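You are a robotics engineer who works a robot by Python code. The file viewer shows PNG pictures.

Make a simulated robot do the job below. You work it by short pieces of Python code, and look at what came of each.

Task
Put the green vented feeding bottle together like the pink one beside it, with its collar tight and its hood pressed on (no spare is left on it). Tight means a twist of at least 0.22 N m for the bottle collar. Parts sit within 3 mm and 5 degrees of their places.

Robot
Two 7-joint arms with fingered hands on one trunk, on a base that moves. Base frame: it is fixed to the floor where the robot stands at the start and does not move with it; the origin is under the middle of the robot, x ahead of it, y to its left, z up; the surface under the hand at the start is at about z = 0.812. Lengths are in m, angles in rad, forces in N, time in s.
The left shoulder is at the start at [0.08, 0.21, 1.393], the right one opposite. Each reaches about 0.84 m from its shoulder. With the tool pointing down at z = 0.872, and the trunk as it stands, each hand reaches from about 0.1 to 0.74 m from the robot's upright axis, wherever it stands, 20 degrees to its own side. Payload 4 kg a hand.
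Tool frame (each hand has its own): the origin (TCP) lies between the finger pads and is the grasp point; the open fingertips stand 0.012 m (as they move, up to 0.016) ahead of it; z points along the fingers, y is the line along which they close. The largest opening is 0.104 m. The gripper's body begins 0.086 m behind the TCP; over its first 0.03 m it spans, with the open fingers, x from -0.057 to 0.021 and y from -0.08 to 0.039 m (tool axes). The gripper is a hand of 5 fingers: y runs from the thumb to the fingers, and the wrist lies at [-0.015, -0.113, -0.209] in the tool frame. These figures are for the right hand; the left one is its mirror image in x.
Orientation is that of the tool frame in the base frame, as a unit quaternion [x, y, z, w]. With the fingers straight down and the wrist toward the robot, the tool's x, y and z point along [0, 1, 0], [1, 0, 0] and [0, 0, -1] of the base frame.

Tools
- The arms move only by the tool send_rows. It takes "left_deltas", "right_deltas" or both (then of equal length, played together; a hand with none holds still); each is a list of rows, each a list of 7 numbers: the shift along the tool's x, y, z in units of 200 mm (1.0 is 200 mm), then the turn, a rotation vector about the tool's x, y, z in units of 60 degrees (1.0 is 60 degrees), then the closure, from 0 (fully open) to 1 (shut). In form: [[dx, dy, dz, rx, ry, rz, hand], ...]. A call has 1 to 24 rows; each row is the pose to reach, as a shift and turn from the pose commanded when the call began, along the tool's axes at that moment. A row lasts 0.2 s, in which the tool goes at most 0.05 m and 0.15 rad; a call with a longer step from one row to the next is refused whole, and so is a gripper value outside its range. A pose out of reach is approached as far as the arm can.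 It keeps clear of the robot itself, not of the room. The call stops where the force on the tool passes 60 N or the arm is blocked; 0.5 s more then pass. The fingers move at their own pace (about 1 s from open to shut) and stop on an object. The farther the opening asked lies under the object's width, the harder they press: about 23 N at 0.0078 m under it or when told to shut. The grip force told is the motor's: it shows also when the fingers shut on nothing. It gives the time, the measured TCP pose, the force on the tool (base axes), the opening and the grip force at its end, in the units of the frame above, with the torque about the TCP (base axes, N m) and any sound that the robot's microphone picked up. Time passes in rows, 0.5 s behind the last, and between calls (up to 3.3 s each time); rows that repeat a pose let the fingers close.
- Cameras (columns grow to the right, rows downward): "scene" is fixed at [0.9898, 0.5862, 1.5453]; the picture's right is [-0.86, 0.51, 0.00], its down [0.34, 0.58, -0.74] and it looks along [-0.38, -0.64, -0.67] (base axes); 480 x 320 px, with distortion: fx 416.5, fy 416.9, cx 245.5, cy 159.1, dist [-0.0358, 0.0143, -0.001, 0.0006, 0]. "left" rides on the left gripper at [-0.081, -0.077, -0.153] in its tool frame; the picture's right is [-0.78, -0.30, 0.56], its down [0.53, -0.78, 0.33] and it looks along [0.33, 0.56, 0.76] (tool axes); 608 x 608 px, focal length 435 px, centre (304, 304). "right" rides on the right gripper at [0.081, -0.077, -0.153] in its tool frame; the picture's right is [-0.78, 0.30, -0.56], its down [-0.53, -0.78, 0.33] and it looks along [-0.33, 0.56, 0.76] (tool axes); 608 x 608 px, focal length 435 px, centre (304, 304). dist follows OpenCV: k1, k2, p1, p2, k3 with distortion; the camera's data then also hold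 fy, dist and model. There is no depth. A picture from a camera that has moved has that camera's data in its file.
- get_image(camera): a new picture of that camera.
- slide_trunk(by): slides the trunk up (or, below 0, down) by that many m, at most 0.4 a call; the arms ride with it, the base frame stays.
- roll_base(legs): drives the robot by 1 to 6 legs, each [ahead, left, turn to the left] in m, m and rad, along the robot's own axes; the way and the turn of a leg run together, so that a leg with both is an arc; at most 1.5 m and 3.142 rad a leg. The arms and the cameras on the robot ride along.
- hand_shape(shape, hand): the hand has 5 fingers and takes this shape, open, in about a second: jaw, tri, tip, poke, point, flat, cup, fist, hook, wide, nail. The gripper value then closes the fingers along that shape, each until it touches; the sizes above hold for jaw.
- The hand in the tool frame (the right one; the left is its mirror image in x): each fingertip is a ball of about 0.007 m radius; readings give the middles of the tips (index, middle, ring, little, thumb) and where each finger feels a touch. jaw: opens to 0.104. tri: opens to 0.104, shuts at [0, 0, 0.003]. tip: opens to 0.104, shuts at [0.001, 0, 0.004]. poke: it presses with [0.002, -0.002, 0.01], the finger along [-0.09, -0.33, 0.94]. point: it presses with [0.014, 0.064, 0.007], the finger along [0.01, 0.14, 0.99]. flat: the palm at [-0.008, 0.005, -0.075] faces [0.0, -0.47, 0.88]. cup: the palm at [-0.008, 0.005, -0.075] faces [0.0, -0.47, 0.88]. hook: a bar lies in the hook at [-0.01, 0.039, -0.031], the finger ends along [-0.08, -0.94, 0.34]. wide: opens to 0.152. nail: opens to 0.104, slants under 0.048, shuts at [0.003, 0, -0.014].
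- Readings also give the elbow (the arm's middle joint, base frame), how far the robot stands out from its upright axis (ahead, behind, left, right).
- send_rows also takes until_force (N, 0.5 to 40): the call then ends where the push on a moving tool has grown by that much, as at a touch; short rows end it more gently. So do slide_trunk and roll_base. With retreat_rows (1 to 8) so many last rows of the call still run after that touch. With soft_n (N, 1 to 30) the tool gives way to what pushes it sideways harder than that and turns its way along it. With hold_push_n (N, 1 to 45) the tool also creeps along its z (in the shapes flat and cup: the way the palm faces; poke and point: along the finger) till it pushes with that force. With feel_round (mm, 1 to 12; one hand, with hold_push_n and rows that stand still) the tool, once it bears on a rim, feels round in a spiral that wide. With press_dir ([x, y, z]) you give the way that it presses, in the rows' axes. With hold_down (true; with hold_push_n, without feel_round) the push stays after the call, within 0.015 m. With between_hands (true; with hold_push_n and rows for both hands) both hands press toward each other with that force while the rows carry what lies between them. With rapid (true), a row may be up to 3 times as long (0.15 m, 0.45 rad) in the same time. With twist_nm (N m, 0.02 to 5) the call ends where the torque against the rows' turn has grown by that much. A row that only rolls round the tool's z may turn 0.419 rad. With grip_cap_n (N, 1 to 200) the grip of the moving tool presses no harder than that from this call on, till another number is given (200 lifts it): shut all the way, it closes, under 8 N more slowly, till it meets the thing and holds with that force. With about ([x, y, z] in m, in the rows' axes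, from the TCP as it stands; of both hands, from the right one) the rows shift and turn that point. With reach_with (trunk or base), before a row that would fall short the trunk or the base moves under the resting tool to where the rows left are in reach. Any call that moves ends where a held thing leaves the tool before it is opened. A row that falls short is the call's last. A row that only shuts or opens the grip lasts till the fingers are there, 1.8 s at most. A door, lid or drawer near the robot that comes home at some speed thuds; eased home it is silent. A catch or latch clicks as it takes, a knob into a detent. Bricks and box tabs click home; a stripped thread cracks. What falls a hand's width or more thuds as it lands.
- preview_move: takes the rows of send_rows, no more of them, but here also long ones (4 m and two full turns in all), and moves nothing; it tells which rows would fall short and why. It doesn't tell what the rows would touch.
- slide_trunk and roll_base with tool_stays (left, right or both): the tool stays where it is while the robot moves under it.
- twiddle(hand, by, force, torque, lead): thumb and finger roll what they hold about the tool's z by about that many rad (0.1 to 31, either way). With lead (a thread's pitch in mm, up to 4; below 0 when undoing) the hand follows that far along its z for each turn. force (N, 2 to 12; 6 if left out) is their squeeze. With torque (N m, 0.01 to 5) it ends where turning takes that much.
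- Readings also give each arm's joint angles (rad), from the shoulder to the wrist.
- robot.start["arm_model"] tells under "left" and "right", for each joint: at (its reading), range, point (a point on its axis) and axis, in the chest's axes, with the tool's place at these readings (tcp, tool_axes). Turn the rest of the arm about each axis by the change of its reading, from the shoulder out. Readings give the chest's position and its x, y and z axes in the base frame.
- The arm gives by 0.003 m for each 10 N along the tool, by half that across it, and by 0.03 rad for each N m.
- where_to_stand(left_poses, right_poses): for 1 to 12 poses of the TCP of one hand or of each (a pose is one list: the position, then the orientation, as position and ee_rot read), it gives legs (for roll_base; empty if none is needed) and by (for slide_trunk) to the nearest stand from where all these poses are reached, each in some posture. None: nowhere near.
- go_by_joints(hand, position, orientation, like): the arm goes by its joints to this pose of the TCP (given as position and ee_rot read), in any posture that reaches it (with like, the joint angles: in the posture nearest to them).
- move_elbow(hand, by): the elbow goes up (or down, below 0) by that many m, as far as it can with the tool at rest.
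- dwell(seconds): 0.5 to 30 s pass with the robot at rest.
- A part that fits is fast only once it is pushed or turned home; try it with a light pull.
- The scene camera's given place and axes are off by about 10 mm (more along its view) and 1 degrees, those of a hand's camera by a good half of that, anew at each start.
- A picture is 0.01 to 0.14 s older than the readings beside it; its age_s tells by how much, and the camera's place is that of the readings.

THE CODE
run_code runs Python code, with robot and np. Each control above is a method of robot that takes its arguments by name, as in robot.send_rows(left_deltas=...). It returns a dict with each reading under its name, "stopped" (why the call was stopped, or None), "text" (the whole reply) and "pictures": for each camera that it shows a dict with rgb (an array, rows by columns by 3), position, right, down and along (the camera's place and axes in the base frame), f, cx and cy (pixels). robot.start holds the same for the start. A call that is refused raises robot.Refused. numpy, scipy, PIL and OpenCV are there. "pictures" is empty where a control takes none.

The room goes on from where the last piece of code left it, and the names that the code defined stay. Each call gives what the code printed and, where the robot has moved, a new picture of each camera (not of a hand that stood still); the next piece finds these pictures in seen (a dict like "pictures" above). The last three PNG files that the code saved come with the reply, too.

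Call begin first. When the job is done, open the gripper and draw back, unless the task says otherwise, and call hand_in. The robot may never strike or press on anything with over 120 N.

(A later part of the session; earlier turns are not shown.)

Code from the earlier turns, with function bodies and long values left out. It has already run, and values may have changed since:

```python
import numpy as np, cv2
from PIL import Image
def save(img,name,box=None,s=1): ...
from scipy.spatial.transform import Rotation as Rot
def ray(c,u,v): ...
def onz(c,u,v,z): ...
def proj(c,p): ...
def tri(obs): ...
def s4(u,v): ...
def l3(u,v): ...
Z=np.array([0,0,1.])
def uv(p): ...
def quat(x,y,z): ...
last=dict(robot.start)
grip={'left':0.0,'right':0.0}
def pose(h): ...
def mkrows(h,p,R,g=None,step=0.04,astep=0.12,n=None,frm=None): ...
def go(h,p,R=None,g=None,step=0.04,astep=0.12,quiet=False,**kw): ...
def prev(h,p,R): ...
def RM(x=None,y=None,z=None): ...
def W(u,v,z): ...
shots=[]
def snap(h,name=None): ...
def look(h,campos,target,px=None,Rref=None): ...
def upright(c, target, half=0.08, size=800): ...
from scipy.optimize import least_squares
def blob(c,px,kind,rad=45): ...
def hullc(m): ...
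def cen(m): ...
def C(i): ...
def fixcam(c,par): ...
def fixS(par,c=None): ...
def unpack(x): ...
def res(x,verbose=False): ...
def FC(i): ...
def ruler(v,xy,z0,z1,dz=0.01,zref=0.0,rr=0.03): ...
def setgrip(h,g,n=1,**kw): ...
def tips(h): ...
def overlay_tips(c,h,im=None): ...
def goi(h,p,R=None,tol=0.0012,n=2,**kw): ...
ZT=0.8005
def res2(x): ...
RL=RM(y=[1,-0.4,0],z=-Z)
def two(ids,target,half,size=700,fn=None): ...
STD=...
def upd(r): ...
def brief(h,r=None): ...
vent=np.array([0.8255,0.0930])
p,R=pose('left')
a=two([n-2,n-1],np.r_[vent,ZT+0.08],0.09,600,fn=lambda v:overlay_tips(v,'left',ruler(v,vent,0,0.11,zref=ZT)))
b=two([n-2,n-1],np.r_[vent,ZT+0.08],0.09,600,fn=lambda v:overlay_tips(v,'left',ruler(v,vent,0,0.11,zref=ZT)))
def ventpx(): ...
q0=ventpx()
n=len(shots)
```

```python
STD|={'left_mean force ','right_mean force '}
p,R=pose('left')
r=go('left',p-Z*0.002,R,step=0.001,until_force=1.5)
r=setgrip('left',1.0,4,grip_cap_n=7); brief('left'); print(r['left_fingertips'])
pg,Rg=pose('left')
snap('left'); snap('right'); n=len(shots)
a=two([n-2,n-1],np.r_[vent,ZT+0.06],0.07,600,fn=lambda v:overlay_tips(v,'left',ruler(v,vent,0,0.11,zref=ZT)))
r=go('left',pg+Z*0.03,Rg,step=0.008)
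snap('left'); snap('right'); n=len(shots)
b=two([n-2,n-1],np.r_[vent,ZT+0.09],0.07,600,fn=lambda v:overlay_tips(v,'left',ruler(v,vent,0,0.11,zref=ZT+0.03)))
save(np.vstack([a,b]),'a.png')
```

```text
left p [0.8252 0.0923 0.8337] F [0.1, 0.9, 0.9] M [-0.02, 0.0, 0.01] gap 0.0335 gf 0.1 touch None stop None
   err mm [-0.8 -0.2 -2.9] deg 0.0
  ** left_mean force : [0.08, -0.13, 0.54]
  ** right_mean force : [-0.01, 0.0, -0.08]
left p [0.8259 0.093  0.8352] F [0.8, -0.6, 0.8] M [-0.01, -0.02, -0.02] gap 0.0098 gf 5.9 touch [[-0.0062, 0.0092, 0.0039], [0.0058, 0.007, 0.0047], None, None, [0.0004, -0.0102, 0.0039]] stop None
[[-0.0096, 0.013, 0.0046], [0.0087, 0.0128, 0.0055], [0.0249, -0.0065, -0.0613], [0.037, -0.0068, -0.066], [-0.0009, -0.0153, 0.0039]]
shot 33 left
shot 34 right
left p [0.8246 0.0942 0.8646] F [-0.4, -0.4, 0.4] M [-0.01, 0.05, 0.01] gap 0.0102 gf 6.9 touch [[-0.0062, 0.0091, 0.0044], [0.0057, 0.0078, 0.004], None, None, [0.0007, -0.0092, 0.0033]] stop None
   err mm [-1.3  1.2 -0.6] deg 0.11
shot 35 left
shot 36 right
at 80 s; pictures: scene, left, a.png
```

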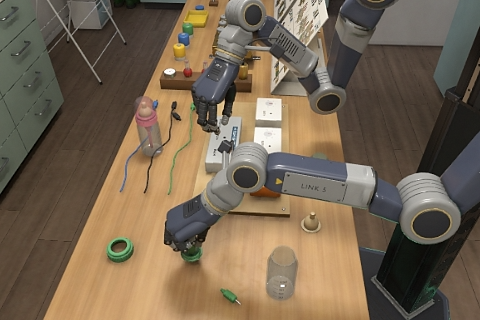

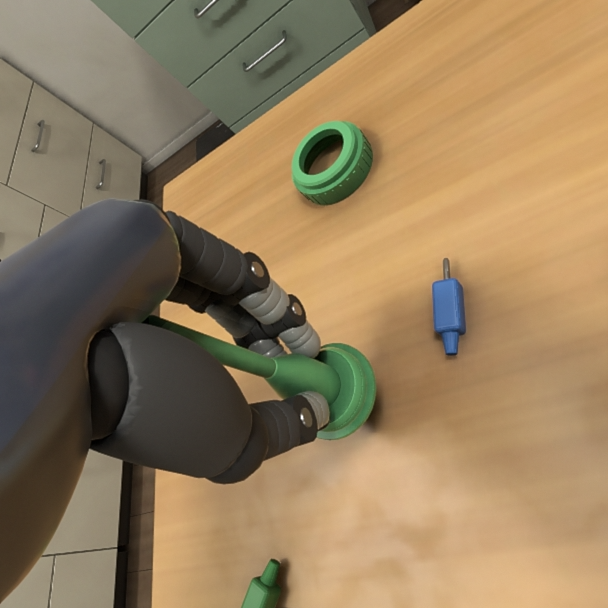

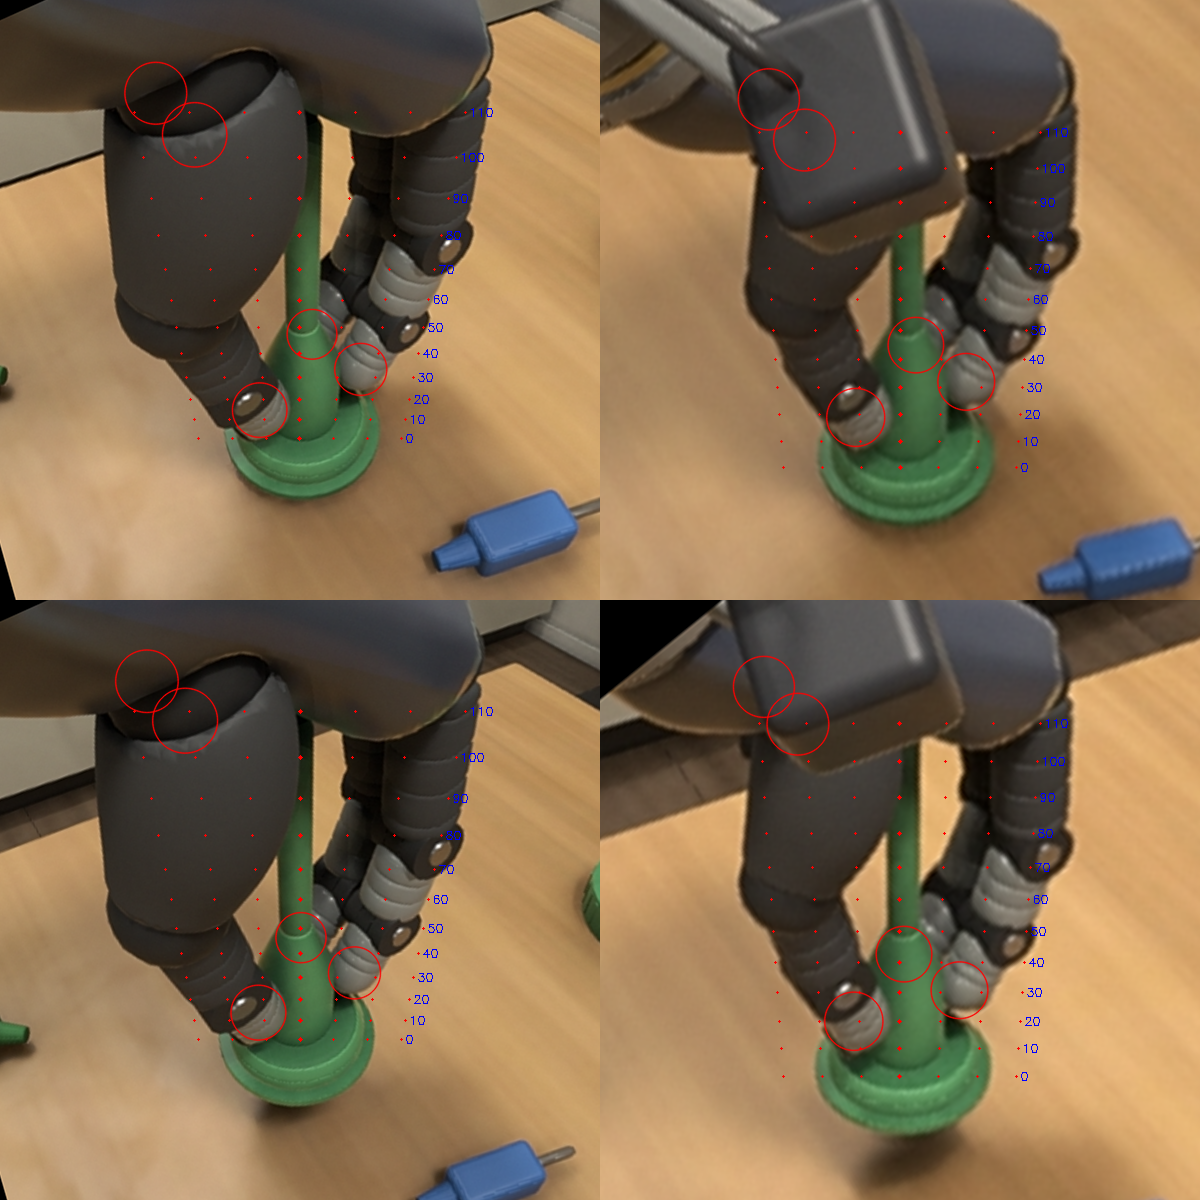

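```python
STD|={k for k in r if 'mean force' in k}
# filtered estimate of the commanded pose
est={h:pose(h) for h in ['left','right']}
def blend(h,pc,Rc,gain):
    pm,Rm=pose(h)
    est[h]=(pc+gain*(pm-pc), Rc*Rot.from_rotvec(gain*(Rc.inv()*Rm).as_rotvec()))
def go(h,p,R=None,g=None,step=0.04,astep=0.12,quiet=False,gain=None,hold=0,**kw):
    p=np.array(p,float)
    if R is None: R=est[h][1]
    for it in range(8):
        p0,R0=est[h]
        rows=mkrows(h,p,R,g,step,astep,frm=est[h]); rows+=[rows[-1]]*hold
        part=rows[:24]
        r=upd(robot.send_rows(**{h+'_deltas':part},**kw))
        if g is not None: grip[h]=g
        l=np.array(part[-1]); pc=p0+R0.apply(l[:3]*0.2); Rc=R0*Rot.from_rotvec(l[3:6]*np.pi/3)
        ga=gain if gain is not None else (0.35 if np.linalg.norm(l[:3])*0.2<0.06 and np.linalg.norm(l[3:6])<0.3 else 0.7)
        if r['stopped'] or np.linalg.norm(pose(h)[0]-pc)>0.006: ga=1.0
        blend(h,pc,Rc,ga)
        if r['stopped'] or len(rows)<=24: break
    if not quiet:
        brief(h,r); pp,RR=pose(h)
        print('   err mm',(pp-p)*1000,'deg',np.degrees((RR.inv()*R).magnitude()).round(2),'elbow uv',uv(np.array(r[h+'_elbow'])))
    return r
def goi(h,p,R=None,**kw):
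    r=go(h,p,R,quiet=True,**kw)
    if r['stopped']: brief(h); return r
    return go(h,p,R,**kw)
def sync(): 
    for h in est: est[h]=pose(h)
RLh=RM(y=[1,0,0],z=[0,-1,0]); RRh=RM(y=[1,0,0],z=[0,1,0])
r=go('left',[0.81,0.13,1.0],RL,step=0.03)
print(prev('left',[0.78,0.17,1.04],RLh))
r=go('left',[0.78,0.17,1.04],RLh,astep=0.1)
print(r['left_joint angles'])
print(prev('right',[0.78,0.04,1.04],RRh))
```

```text
left p [0.8135 0.1277 1.0001] F [-0.2, -0.5, -0.4] M [0.04, 0.01, -0.02] gap 0.0102 gf 7.0 touch [[-0.0063, 0.0087, 0.0041], [0.0053, 0.0081, 0.0039], None, None, [0.0, -0.0097, 0.0031]] stop None
   err mm [ 3.5 -2.3  0.1] deg 0.26 elbow uv [0.2421 0.5748 1.0467]
every row is in reach
left fingertips at the last pose, as now bent (base frame): [[0.791, 0.166, 1.051], [0.79, 0.166, 1.034], [0.773, 0.235, 1.017], [0.772, 0.24, 1.005], [0.763, 0.167, 1.043]]
left p [0.779  0.169  1.0419] F [-0.7, 0.6, -0.7] M [0.0, 0.03, 0.02] gap 0.0107 gf 7.1 touch [[-0.0058, 0.0082, 0.0041], [0.007, 0.0082, 0.0036], None, None, [0.0, -0.0098, 0.0028]] stop None
   err mm [-1.  -1.   1.9] deg 0.28 elbow uv [0.0918 0.5316 0.9734]
[-0.243, 0.201, 0.195, 1.485, 1.436, -0.878, 0.147]
every row is in reach
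right fingertips at the last pose, as now bent (base frame): [[0.796, 0.044, 1.046], [0.796, 0.044, 1.029], [0.772, -0.016, 1.013], [0.771, -0.022, 1.001], [0.76, 0.043, 1.038]]
at 86 s; pictures: scene, left
```

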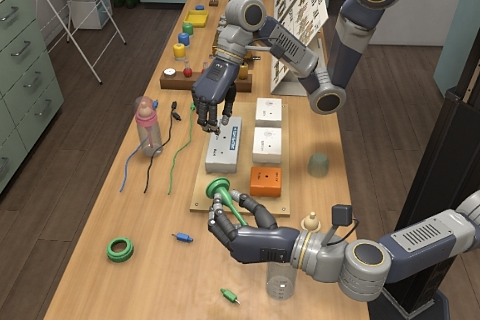

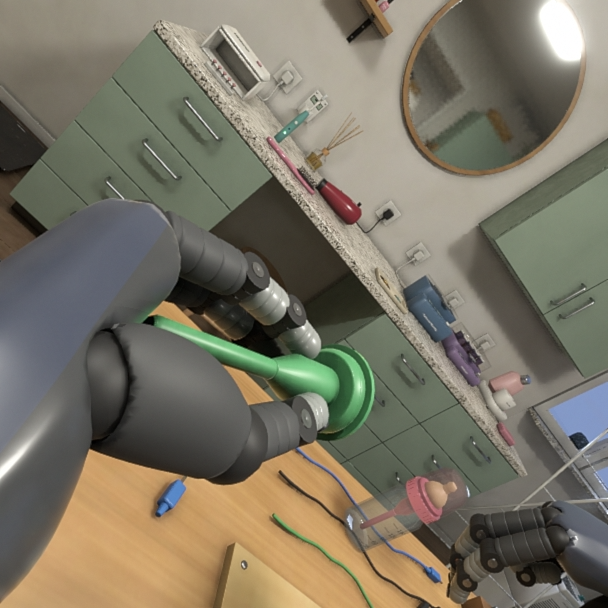

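```python
r=go('right',[0.72,-0.03,1.04],RM(y=[1,0.2,0],z=[0,0.7,-0.7]),g=0.3,astep=0.1)
r=goi('right',[0.78,0.07,1.04],RRh,astep=0.1); print(r['right_joint angles'])
snap('left'); snap('right'); snap('scene')
```

```text
right p [ 0.7192 -0.0304  1.0398] F [-0.3, -0.3, 0.7] M [0.04, -0.04, 0.01] gap 0.0724 gf 0.1 touch None stop None
   err mm [-0.8 -0.4 -0.2] deg 0.28 elbow uv [0.3744 0.133  0.9867]
right p [0.7799 0.0711 1.039 ] F [-0.5, -0.4, -1.4] M [-0.02, 0.0, 0.0] gap 0.0724 gf 0.0 touch None stop None
   err mm [-0.1  1.1 -1. ] deg 0.3 elbow uv [0.3474 0.1623 0.9791]
[0.548, 0.284, -0.257, 1.382, 1.611, -1.225, 0.094]
shot 37 left
shot 38 right
shot 39 scene
at 91 s; pictures: scene, right
```

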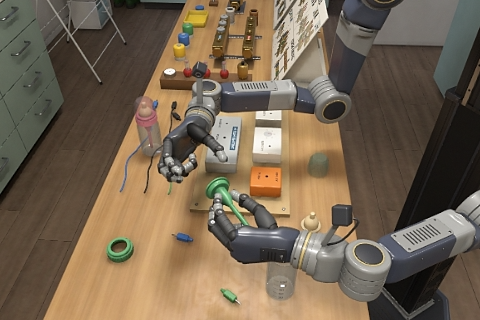

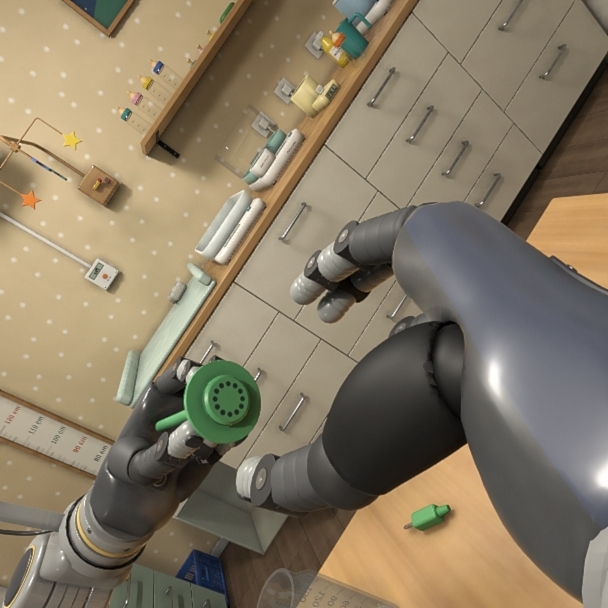

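```python
save(np.hstack([np.array(Image.fromarray(shots[38]['rgb'][335:475,145:285]).resize((700,700),Image.BICUBIC)),np.array(Image.fromarray(shots[37]['rgb'][320:460,255:395]).resize((700,700),Image.BICUBIC))]),'a.png')
save(shots[39]['rgb'],'b.png',(190,165,270,245),9)
```

```text
at 91 s; pictures: a.png, b.png
```

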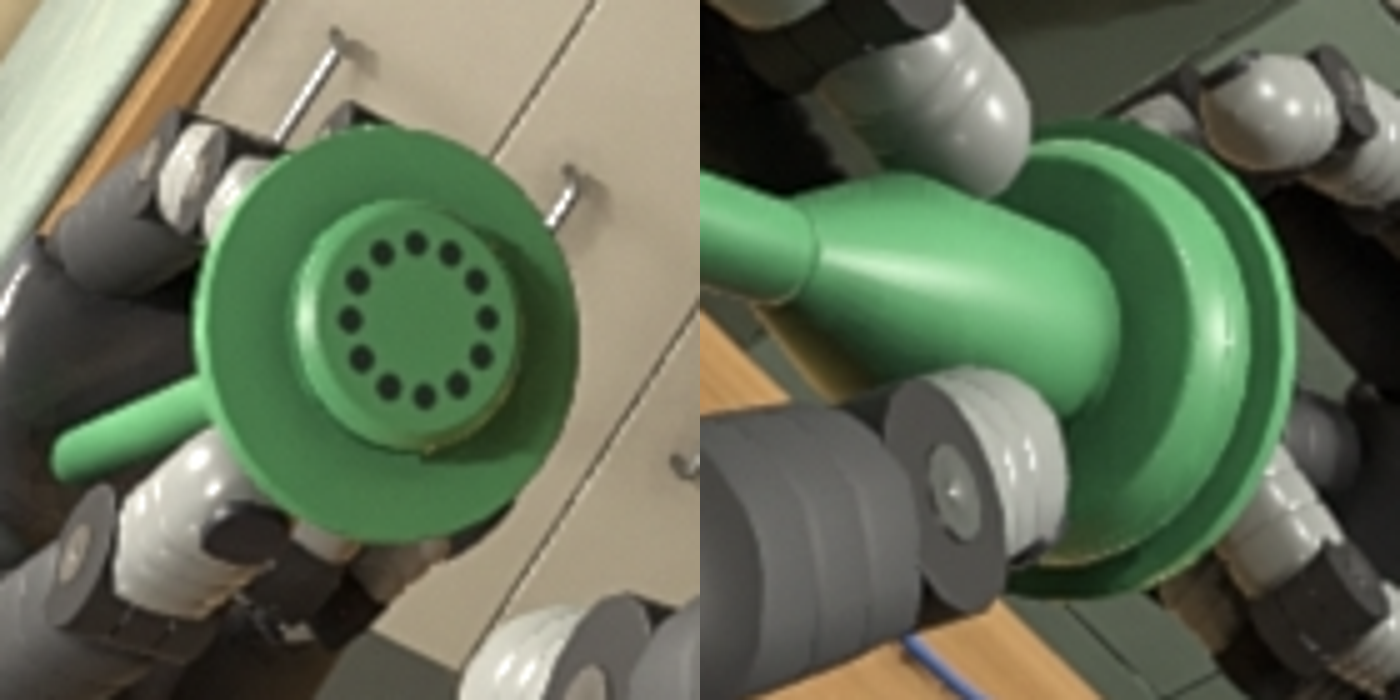

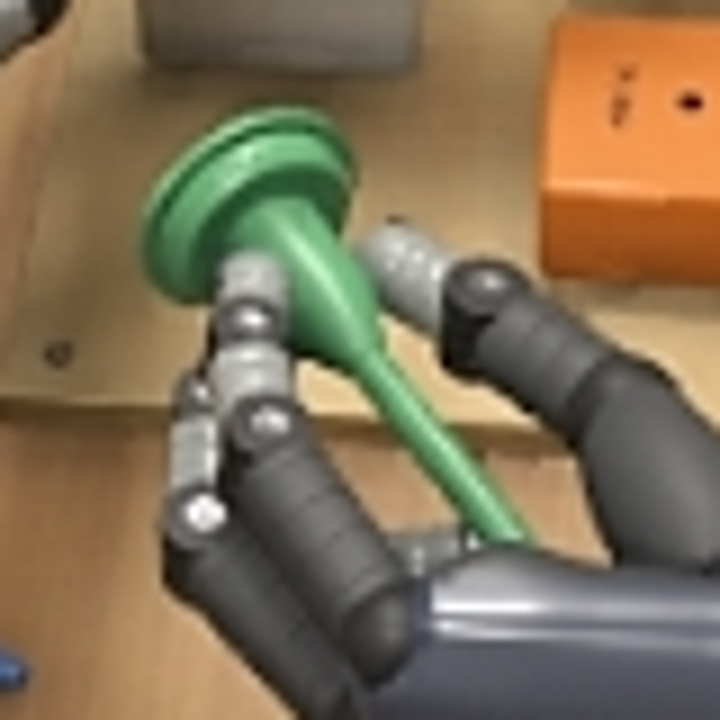

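```python
def circ(cn,ax,r,n=360):
    ax=np.array(ax,float)/np.linalg.norm(ax); a=np.cross(ax,[0.3,0.5,0.81]); a/=np.linalg.norm(a); b=np.cross(ax,a)
    t=np.linspace(0,2*np.pi,n,endpoint=False)
    return np.array(cn)+r*(np.cos(t)[:,None]*a+np.sin(t)[:,None]*b)
def cdist(c,cn,ax,r,pts):
    q=proj(c,circ(cn,ax,r,120)).astype(np.float32)
    q=proj(c,circ(cn,ax,r,120)); A=q;B=np.roll(q,-1,0); out=[]; m=q.mean(0)
    for p in np.atleast_2d(pts):
        t=np.clip(((p-A)*(B-A)).sum(1)/((B-A)**2).sum(1),0,1); F=A+t[:,None]*(B-A); d=np.linalg.norm(F-p,axis=1); i=d.argmin()
        out.append(d[i]*np.sign((p-F[i])@(F[i]-m)))
    return np.array(out)
def crop(pts,x0,y0,s,dx=0): return (np.array(pts,float)-[dx,0]+0.5)/s-0.5+[x0,y0]
cR,cL=FC(38),FC(37)
fR=crop([(385,127),(480,155),(545,220),(578,330),(560,430),(500,510),(400,542),(210,330),(227,420),(227,238)],145,335,5)
fR2=crop([(196,330),(212,425),(290,513)],145,335,5)
hR=crop([(419,320)],145,335,5)[0]; tR=crop([(69,458)],145,335,5)[0]
fL=crop([(1100,120),(1180,143),(1248,215),(1283,320),(1260,435),(1195,540),(1100,598),(1020,595)],255,320,5,700)
fL2=crop([(1297,330),(1262,215),(1275,440)],255,320,5,700)
kL=crop([(815,215),(818,255),(795,300)],255,320,5,700)
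def f(x):
    cn=x[:3]; ax=np.array([x[3],-1,x[4]]); ax/=np.linalg.norm(ax); r,th,hb=x[5:8]; dL=x[8:11]
    return np.r_[cdist(cR,cn+ax*th/2,ax,r,fR),cdist(cR,cn-ax*th/2,ax,r,fR2),proj(cR,cn+ax*hb)[0]-hR,proj(cR,cn-ax*(0.108-hb))[0]-tR,
       cdist(cL,cn+dL-ax*th/2,ax,r,fL),cdist(cL,cn+dL+ax*th/2,ax,r,fL2),cdist(cL,cn+dL-ax*(0.050-hb),ax,0.0042,kL),dL/0.0015*0.4,(r-0.0222)/0.0005*0.4]
s=least_squares(f,[0.78,0.138,1.04,0,0,0.0222,0.002,0.004,0,0,0],x_scale=0.001); print(s.x,s.fun.round(1))
fc=s.x[:3]; fa=np.array([s.x[3],-1,s.x[4]]); fa/=np.linalg.norm(fa)
p,R=pose('left'); print('in left tool',R.inv().apply(fc+s.x[8:11]-p),R.inv().apply(fa), 'est',est['left'][0],p,'right',est['right'][0],pose('right')[0])
```

```text
[ 0.7794  0.1389  1.0405  0.024  -0.0296  0.0223  0.0032  0.0044 -0.      0.0015  0.001 ] [ 0.1  0.1  0.1 -0.3 -0.4  0.2  0.2 -0.4  0.2 -0.3 -0.1  0.7 -0.1 -0.7  0.6  0.2 -0.2 -0.6 -0.  -0.1  0.7 -0.6 -0.1  0.7 -0.4  0.5  0.5 -0.7  0.2
 -0.6  0.2 -0.   0.4  0.3  0.1]
in left tool [0.0006 0.0002 0.0287] [0.0275 0.0221 0.9994] est [0.7793 0.1693 1.0413] [0.7791 0.1692 1.0421] right [0.78   0.0704 1.0396] [0.7799 0.0711 1.039 ]
at 91 s; pictures: none, as the robot has not moved
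```

```python
RRg=RM(y=[1,0,0],z=-fa)
pt=fc+RRg.apply([0,-0.0005,-0.0035])
r=goi('right',pt+fa*0.025,RRg,step=0.015,g=0.42)
r=go('right',pt,RRg,step=0.005,until_force=2)
snap('left'); snap('right'); snap('scene'); n=len(shots)
def draw(c,im,cn,ax,r,col=(255,255,0),s=1,off=(0,0)):
    q=(proj(c,circ(cn,ax,r,90))-off+0.5)*s-0.5
    for p in q: cv2.circle(im,tuple(np.round(p).astype(int)),1,col,-1)
def zoom(c,pt,half=70,s=5):
    q=proj(c,pt)[0].round().astype(int); x0,y0=q-half
    M=np.array([[s,0,(-x0+0.5)*s-0.5],[0,s,(-y0+0.5)*s-0.5]],float)
    v=dict(c); im=cv2.warpAffine(c['rgb'],M,(2*half*s,2*half*s),flags=cv2.INTER_CUBIC)
    v['rgb']=im; v['f']=c['f']*s; v['cx']=(c['cx']-x0+0.5)*s-0.5; v['cy']=(c['cy']-y0+0.5)*s-0.5
    if 'fy' in c: v['fy']=c['fy']*s
    return v
views=[zoom(FC(n-2),fc,100,4),zoom(FC(n-3),fc,100,4)]
ims=[]
for v in views:
    im=overlay_tips(v,'right'); draw(v,im,fc+fa*0.0012,fa,0.0223); ims.append(im)
save(np.hstack(ims),'a.png')
v=zoom(FC(n-1),fc,40,10); save(overlay_tips(v,'right'),'b.png')
```

```text
right p [0.7795 0.1104 1.0389] F [-0.4, 0.2, 0.3] M [-0.02, -0.01, 0.01] gap 0.0601 gf 0.2 touch None stop None
   err mm [-0.0461 -0.0282 -0.7352] deg 0.34 elbow uv [0.3395 0.1676 0.9775]
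right p [0.779  0.1356 1.0405] F [0.0, 0.3, -0.2] M [0.01, 0.02, 0.01] gap 0.0601 gf 0.0 touch None stop None
   err mm [0.0544 0.1899 0.125 ] deg 0.17 elbow uv [0.3338 0.1687 0.9763]
shot 40 left
shot 41 right
shot 42 scene
at 94 s; pictures: scene, right, a.png, b.png
```

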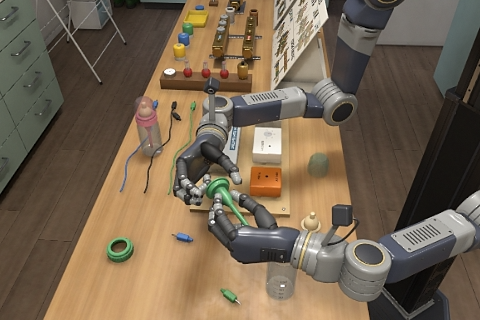

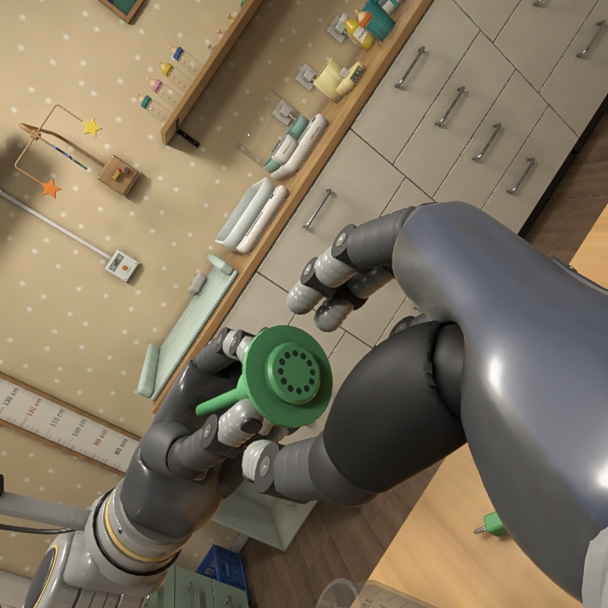

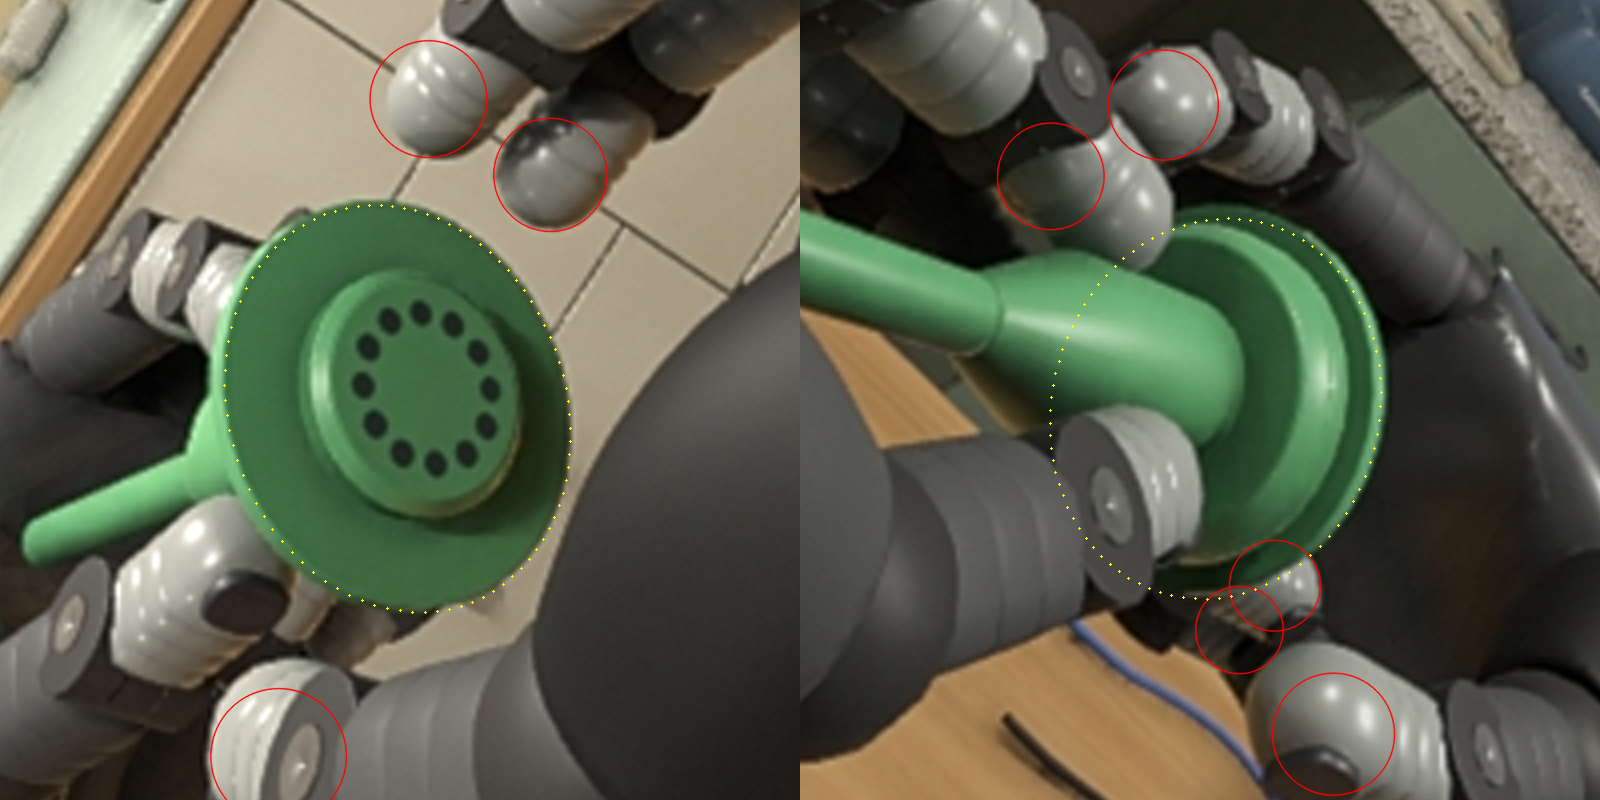

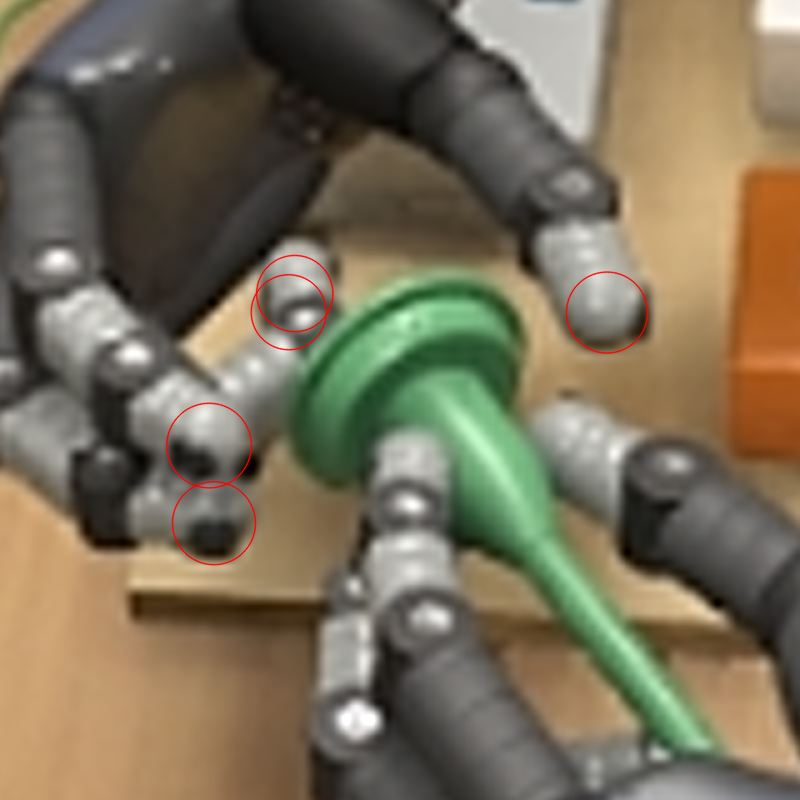

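```python
r=setgrip('right',1.0,5,grip_cap_n=7); brief('right'); brief('left'); print(r['right_fingertips'])
snap('left'); snap('right'); snap('scene'); n=len(shots)
views=[zoom(FC(n-2),fc,100,4),zoom(FC(n-3),fc,100,4)]
ims=[]
for v in views:
    im=overlay_tips(v,'right'); draw(v,im,fc+fa*0.0012,fa,0.0223); ims.append(im)
save(np.hstack(ims),'a.png')
v=zoom(FC(n-1),fc,40,10); save(overlay_tips(v,'right'),'b.png')
```

```text
** left_mean force : [-0.31, -0.13, -0.03]
  ** right_mean force : [0.17, -0.01, -0.04]
right p [0.7791 0.1354 1.0406] F [0.9, 0.1, 0.0] M [-0.01, 0.01, 0.02] gap 0.0381 gf 6.4 touch [[0.0067, 0.0207, 0.0039], [-0.0058, 0.0207, 0.0037], None, None, [0.0006, -0.0217, 0.0029]] stop None
left p [0.779  0.1692 1.0422] F [-0.6, -1.0, 0.3] M [0.02, -0.04, 0.01] gap 0.0098 gf 7.5 touch [[-0.0053, 0.0086, 0.0041], [0.0076, 0.0074, 0.0038], None, None, [0.0007, -0.0096, 0.0036]] stop None
[[0.0083, 0.0259, 0.0043], [-0.0086, 0.0252, 0.0036], [-0.0246, -0.0059, -0.0637], [-0.0366, -0.0054, -0.0699], [-0.0004, -0.0283, 0.0034]]
shot 43 left
shot 44 right
shot 45 scene
at 97 s; pictures: scene, right, a.png, b.png
```

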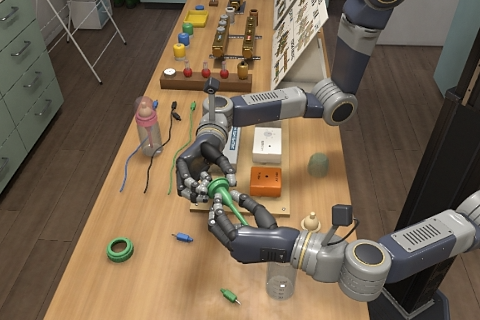

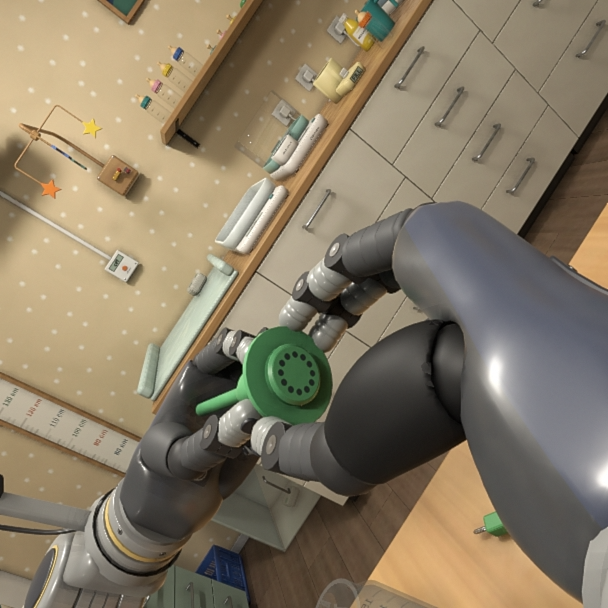

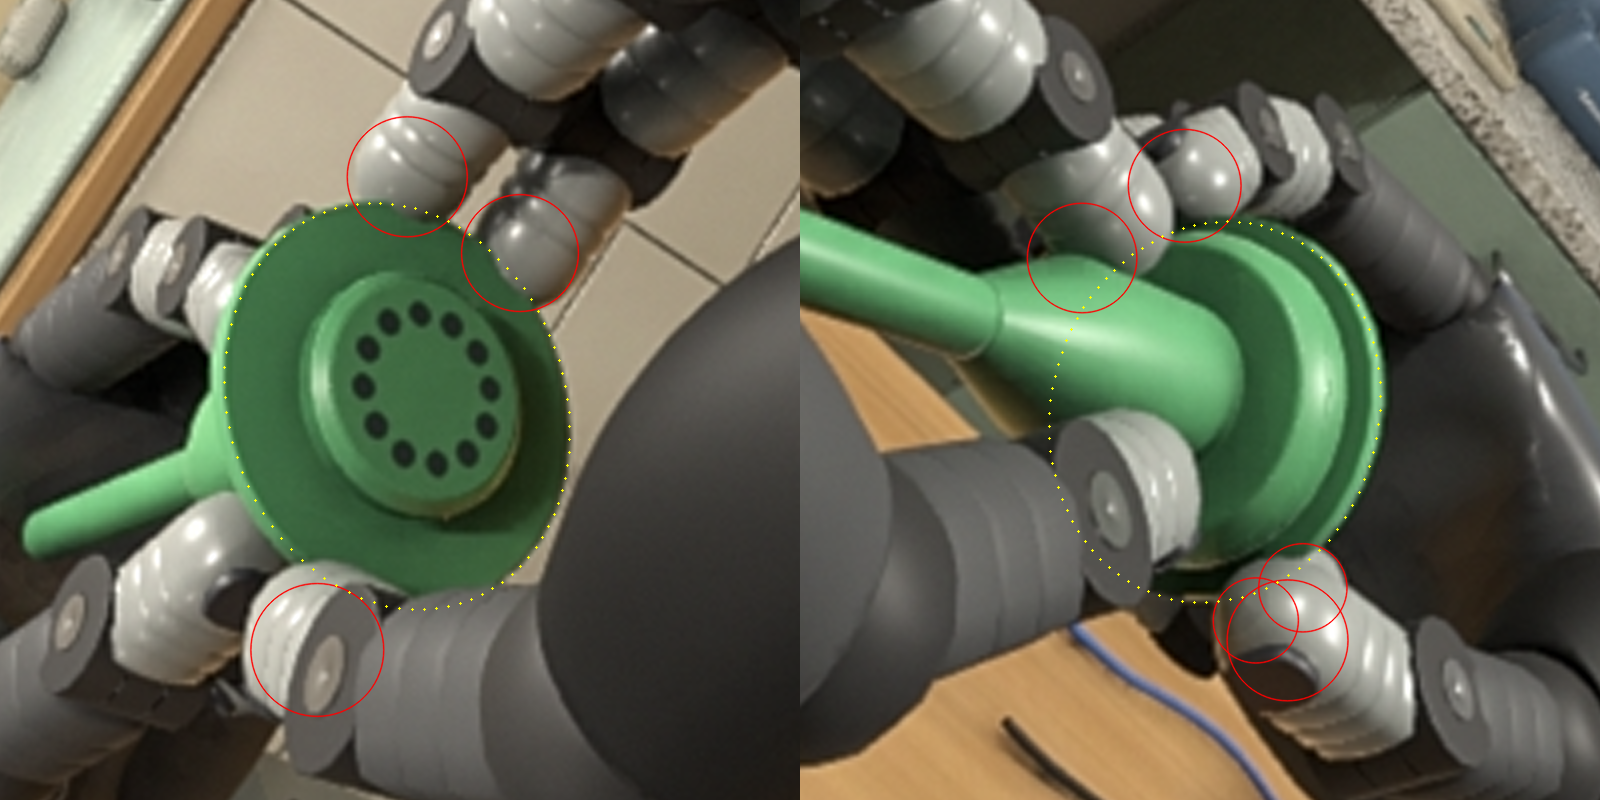

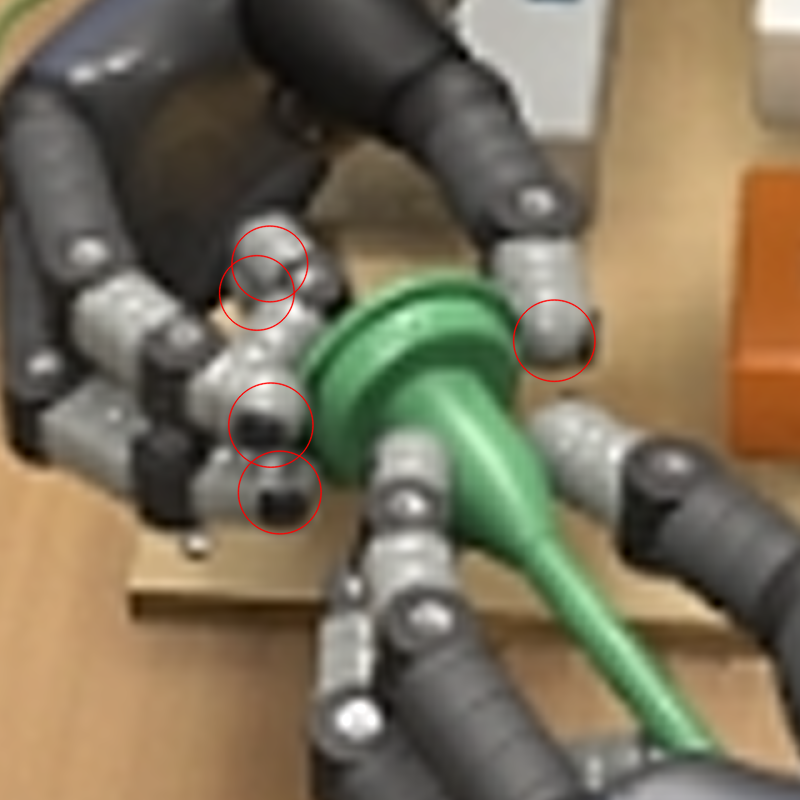

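```python
r=setgrip('left',0.7,3); brief('left'); brief('right')
if all(t is not None for t in [r['right_touch'][0],r['right_touch'][1],r['right_touch'][4]]):
    r=setgrip('left',0.3,1)
    p,R=est['left']
    r=go('left',p-fa*0.12,R,step=0.012); brief('right')
snap('right'); snap('left'); n=len(shots)
v=zoom(FC(n-2),fc,110,4); im=overlay_tips(v,'right'); draw(v,im,fc+fa*0.0012,fa,0.0223); draw(v,im,fc-fa*0.1036,fa,0.0037); save(im,'a.png')
```

```text
** left_mean force : [0.07, 0.02, -0.15]
  ** right_mean force : [0.13, 0.33, 0.25]
left p [0.779  0.1693 1.0422] F [-0.2, 0.9, -0.4] M [0.0, -0.04, 0.03] gap 0.0327 gf 0.1 touch None stop None
right p [0.7791 0.1353 1.0406] F [-0.3, 0.3, -0.6] M [-0.01, -0.01, 0.0] gap 0.0388 gf 6.7 touch [[0.0066, 0.0198, 0.0046], [-0.006, 0.0192, 0.003], None, None, [0.0003, -0.0226, 0.0032]] stop None
  ** left_mean force : [-0.09, -0.09, -0.02]
  ** right_mean force : [0.14, 0.08, -0.11]
left p [0.7766 0.2906 1.0468] F [0.1, 0.7, -0.9] M [-0.01, -0.02, 0.03] gap 0.0709 gf 0.0 touch None stop None
   err mm [0.1822 1.3872 1.9189] deg 0.08 elbow uv [0.1011 0.544  0.9779]
right p [0.7792 0.1357 1.0405] F [-0.4, -0.3, -0.6] M [0.01, 0.0, 0.01] gap 0.0385 gf 6.8 touch [[0.0064, 0.0203, 0.0041], [-0.0076, 0.0208, 0.0043], None, None, [-0.0015, -0.0222, 0.0033]] stop None
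shot 46 right
shot 47 left
at 102 s; pictures: scene, left, a.png
```

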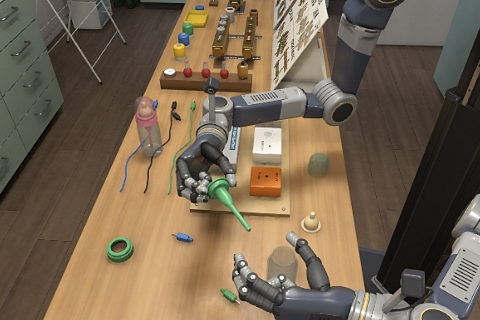

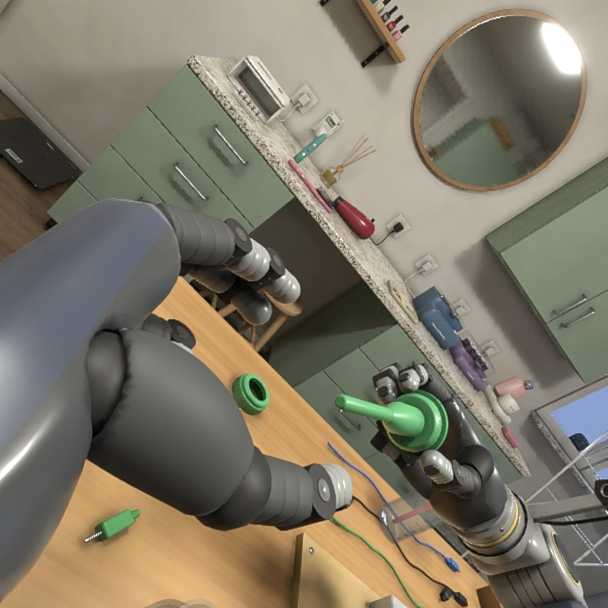

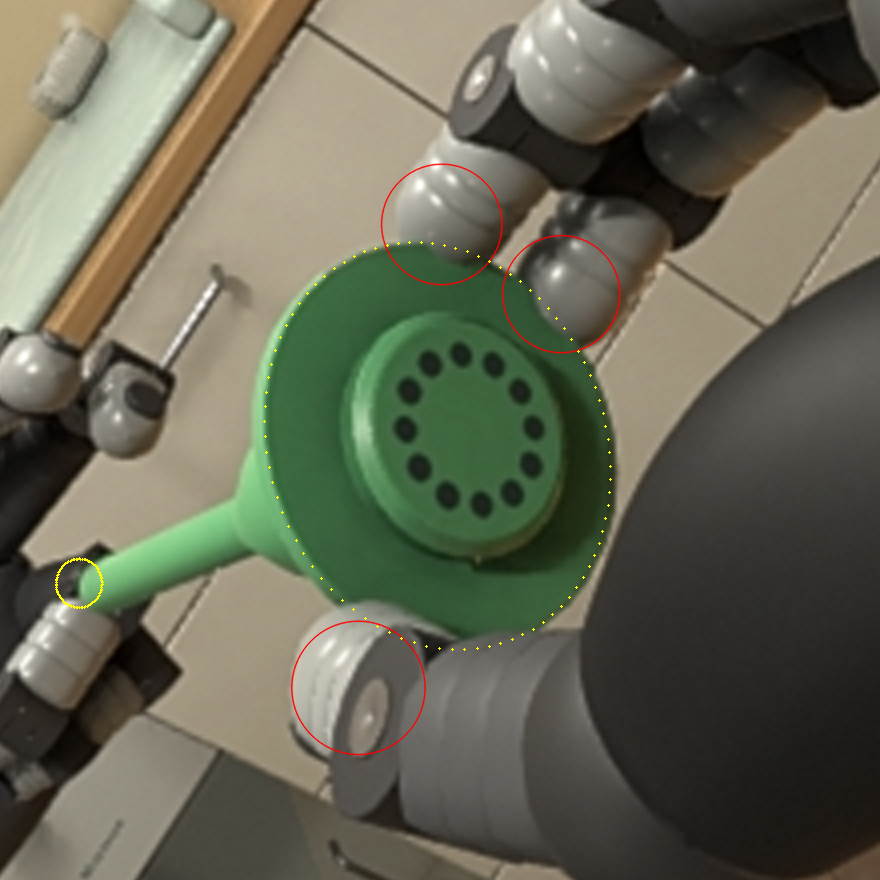

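```python
bot=np.array([0.7005,0.236])
az=np.radians(-70); zh=np.array([np.cos(az),np.sin(az),0]); yh=np.cross(Z,zh); pit=np.radians(20)
RLb=RM(y=yh,z=zh*np.cos(pit)-Z*np.sin(pit))
r=go('left',[0.70,0.39,1.03],RM(y=yh,z=zh*np.cos(pit)-Z*np.sin(pit)),g=0.0)
r=upd(robot.hand_shape(shape='jaw',hand='left')); grip['left']=0
pb=np.r_[bot,ZT+0.066]
print(prev('left',pb,RLb))
r=go('left',pb-zh*0.11+Z*0.05,RLb,step=0.03); snap('left')
r=goi('left',pb-zh*0.07+Z*0.005,RLb,step=0.02); snap('left'); print(r['left_joint angles'])
n=len(shots)
def botov(v,b=None):
    b=bot if b is None else b
    im=v['rgb'].copy()
    for z,rr in [(0.112,0.023),(0.112,0.0205),(0.003,0.0285)]: draw(v,im,np.r_[b,ZT+z],Z,rr,(255,0,0))
    return im
save(two([n-2,n-1],np.r_[bot,ZT+0.065],0.08,800,fn=botov),'a.png')
```

```text
left p [0.7015 0.3904 1.0297] F [0.3, 0.0, 0.5] M [0.01, -0.03, 0.01] gap 0.1031 gf 0.1 touch None stop None
   err mm [ 1.5  0.4 -0.3] deg 0.31 elbow uv [0.0307 0.4874 0.9737]
every row is in reach
left fingertips at the last pose, as now bent (base frame): [[0.755, 0.249, 0.87], [0.755, 0.256, 0.854], [0.749, 0.262, 0.839], [0.735, 0.279, 0.831], [0.644, 0.213, 0.865]]
left p [0.662  0.3374 0.9154] F [-0.8, 0.5, 0.1] M [-0.03, 0.01, -0.02] gap 0.1033 gf 0.1 touch None stop None
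   err mm [-0.8778 -1.9662 -1.1   ] deg 0.27 elbow uv [-0.0396  0.4366  0.9998]
shot 48 left
left p [0.6764 0.3021 0.8716] F [-0.4, -0.3, 0.0] M [-0.02, -0.04, 0.04] gap 0.1033 gf 0.0 touch None stop None
   err mm [-0.1586  0.3215  0.1   ] deg 0.29 elbow uv [-0.0365  0.445   0.9976]
shot 49 left
[0.101, -0.332, 0.11, 1.616, 1.508, -0.73, -0.342]
at 108 s; pictures: scene, left, a.png
```

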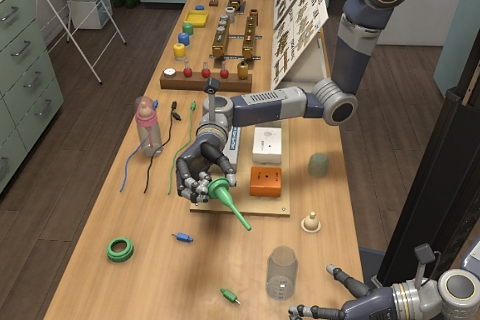

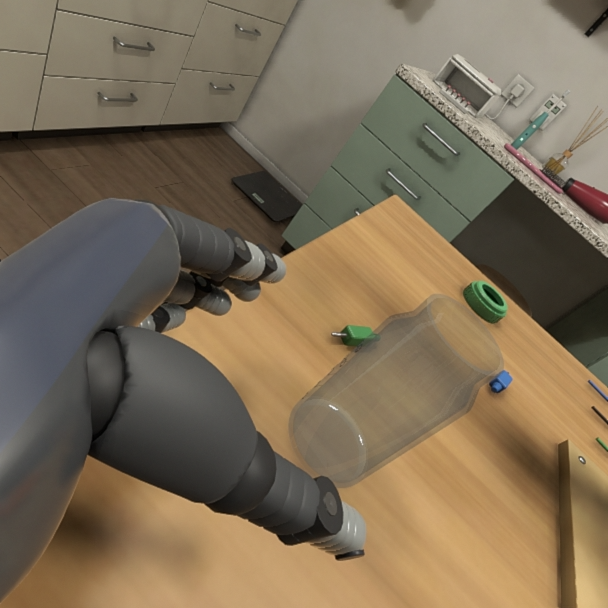

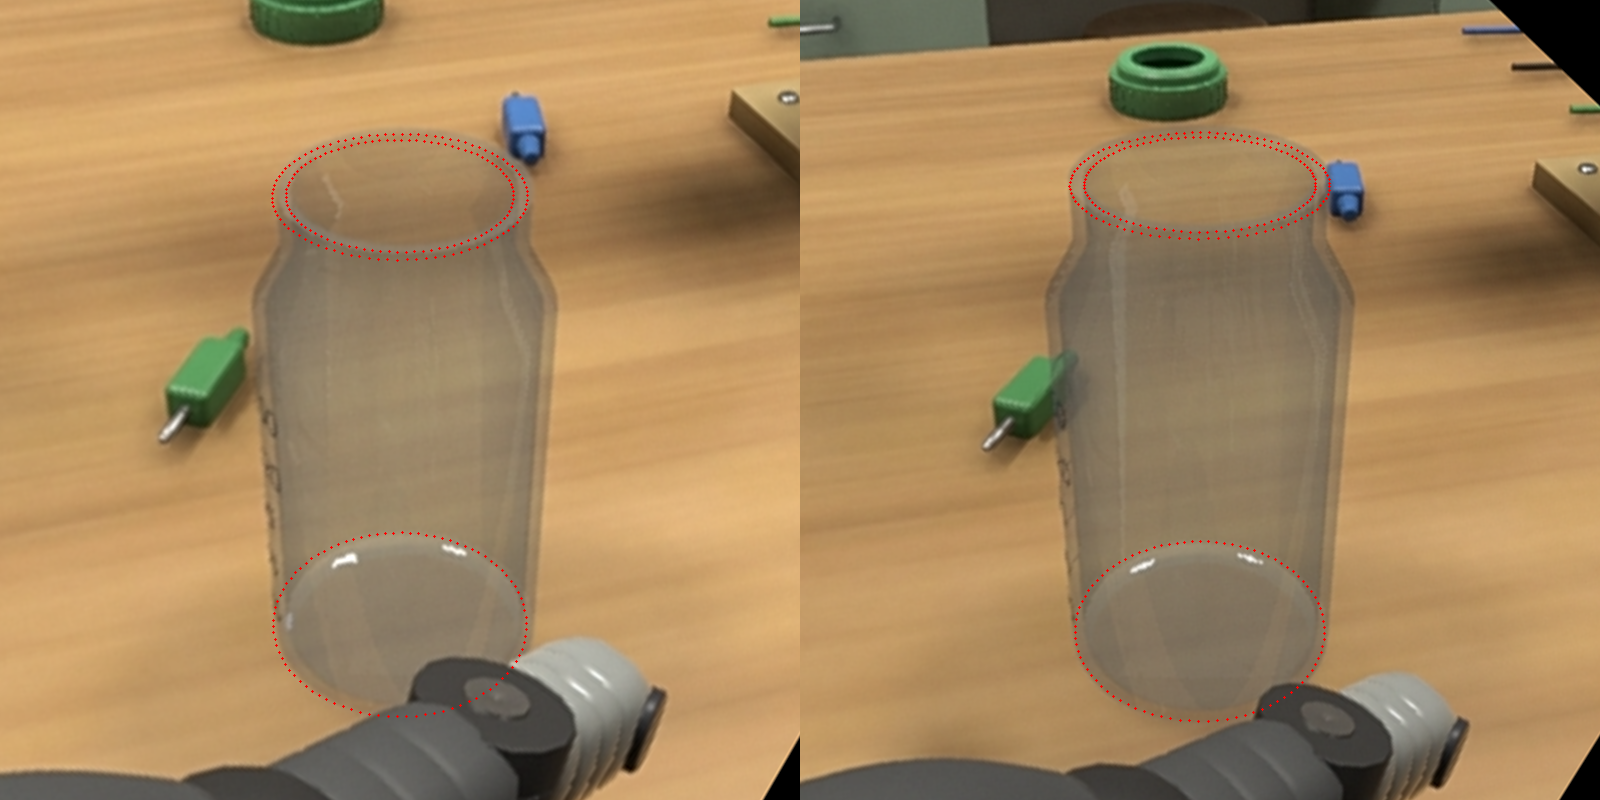

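```python
bot=np.array([0.7005,0.2355])
pb=np.r_[bot,ZT+0.066]+zh*0.002
r=go('left',pb,RLb,step=0.005,until_force=3)
snap('left'); n=len(shots)
a=two([n-1],np.r_[bot,ZT+0.065],0.08,800,fn=lambda v:overlay_tips(v,'left',botov(v)))
save(a,'a.png')
```

```text
left p [0.7004 0.2336 0.8665] F [0.7, 0.0, 0.3] M [-0.01, -0.03, 0.0] gap 0.1033 gf 0.0 touch None stop None
   err mm [-0.784  -0.0206  0.    ] deg 0.29 elbow uv [-0.0271  0.4631  0.9904]
shot 50 left
at 111 s; pictures: scene, left, a.png
```

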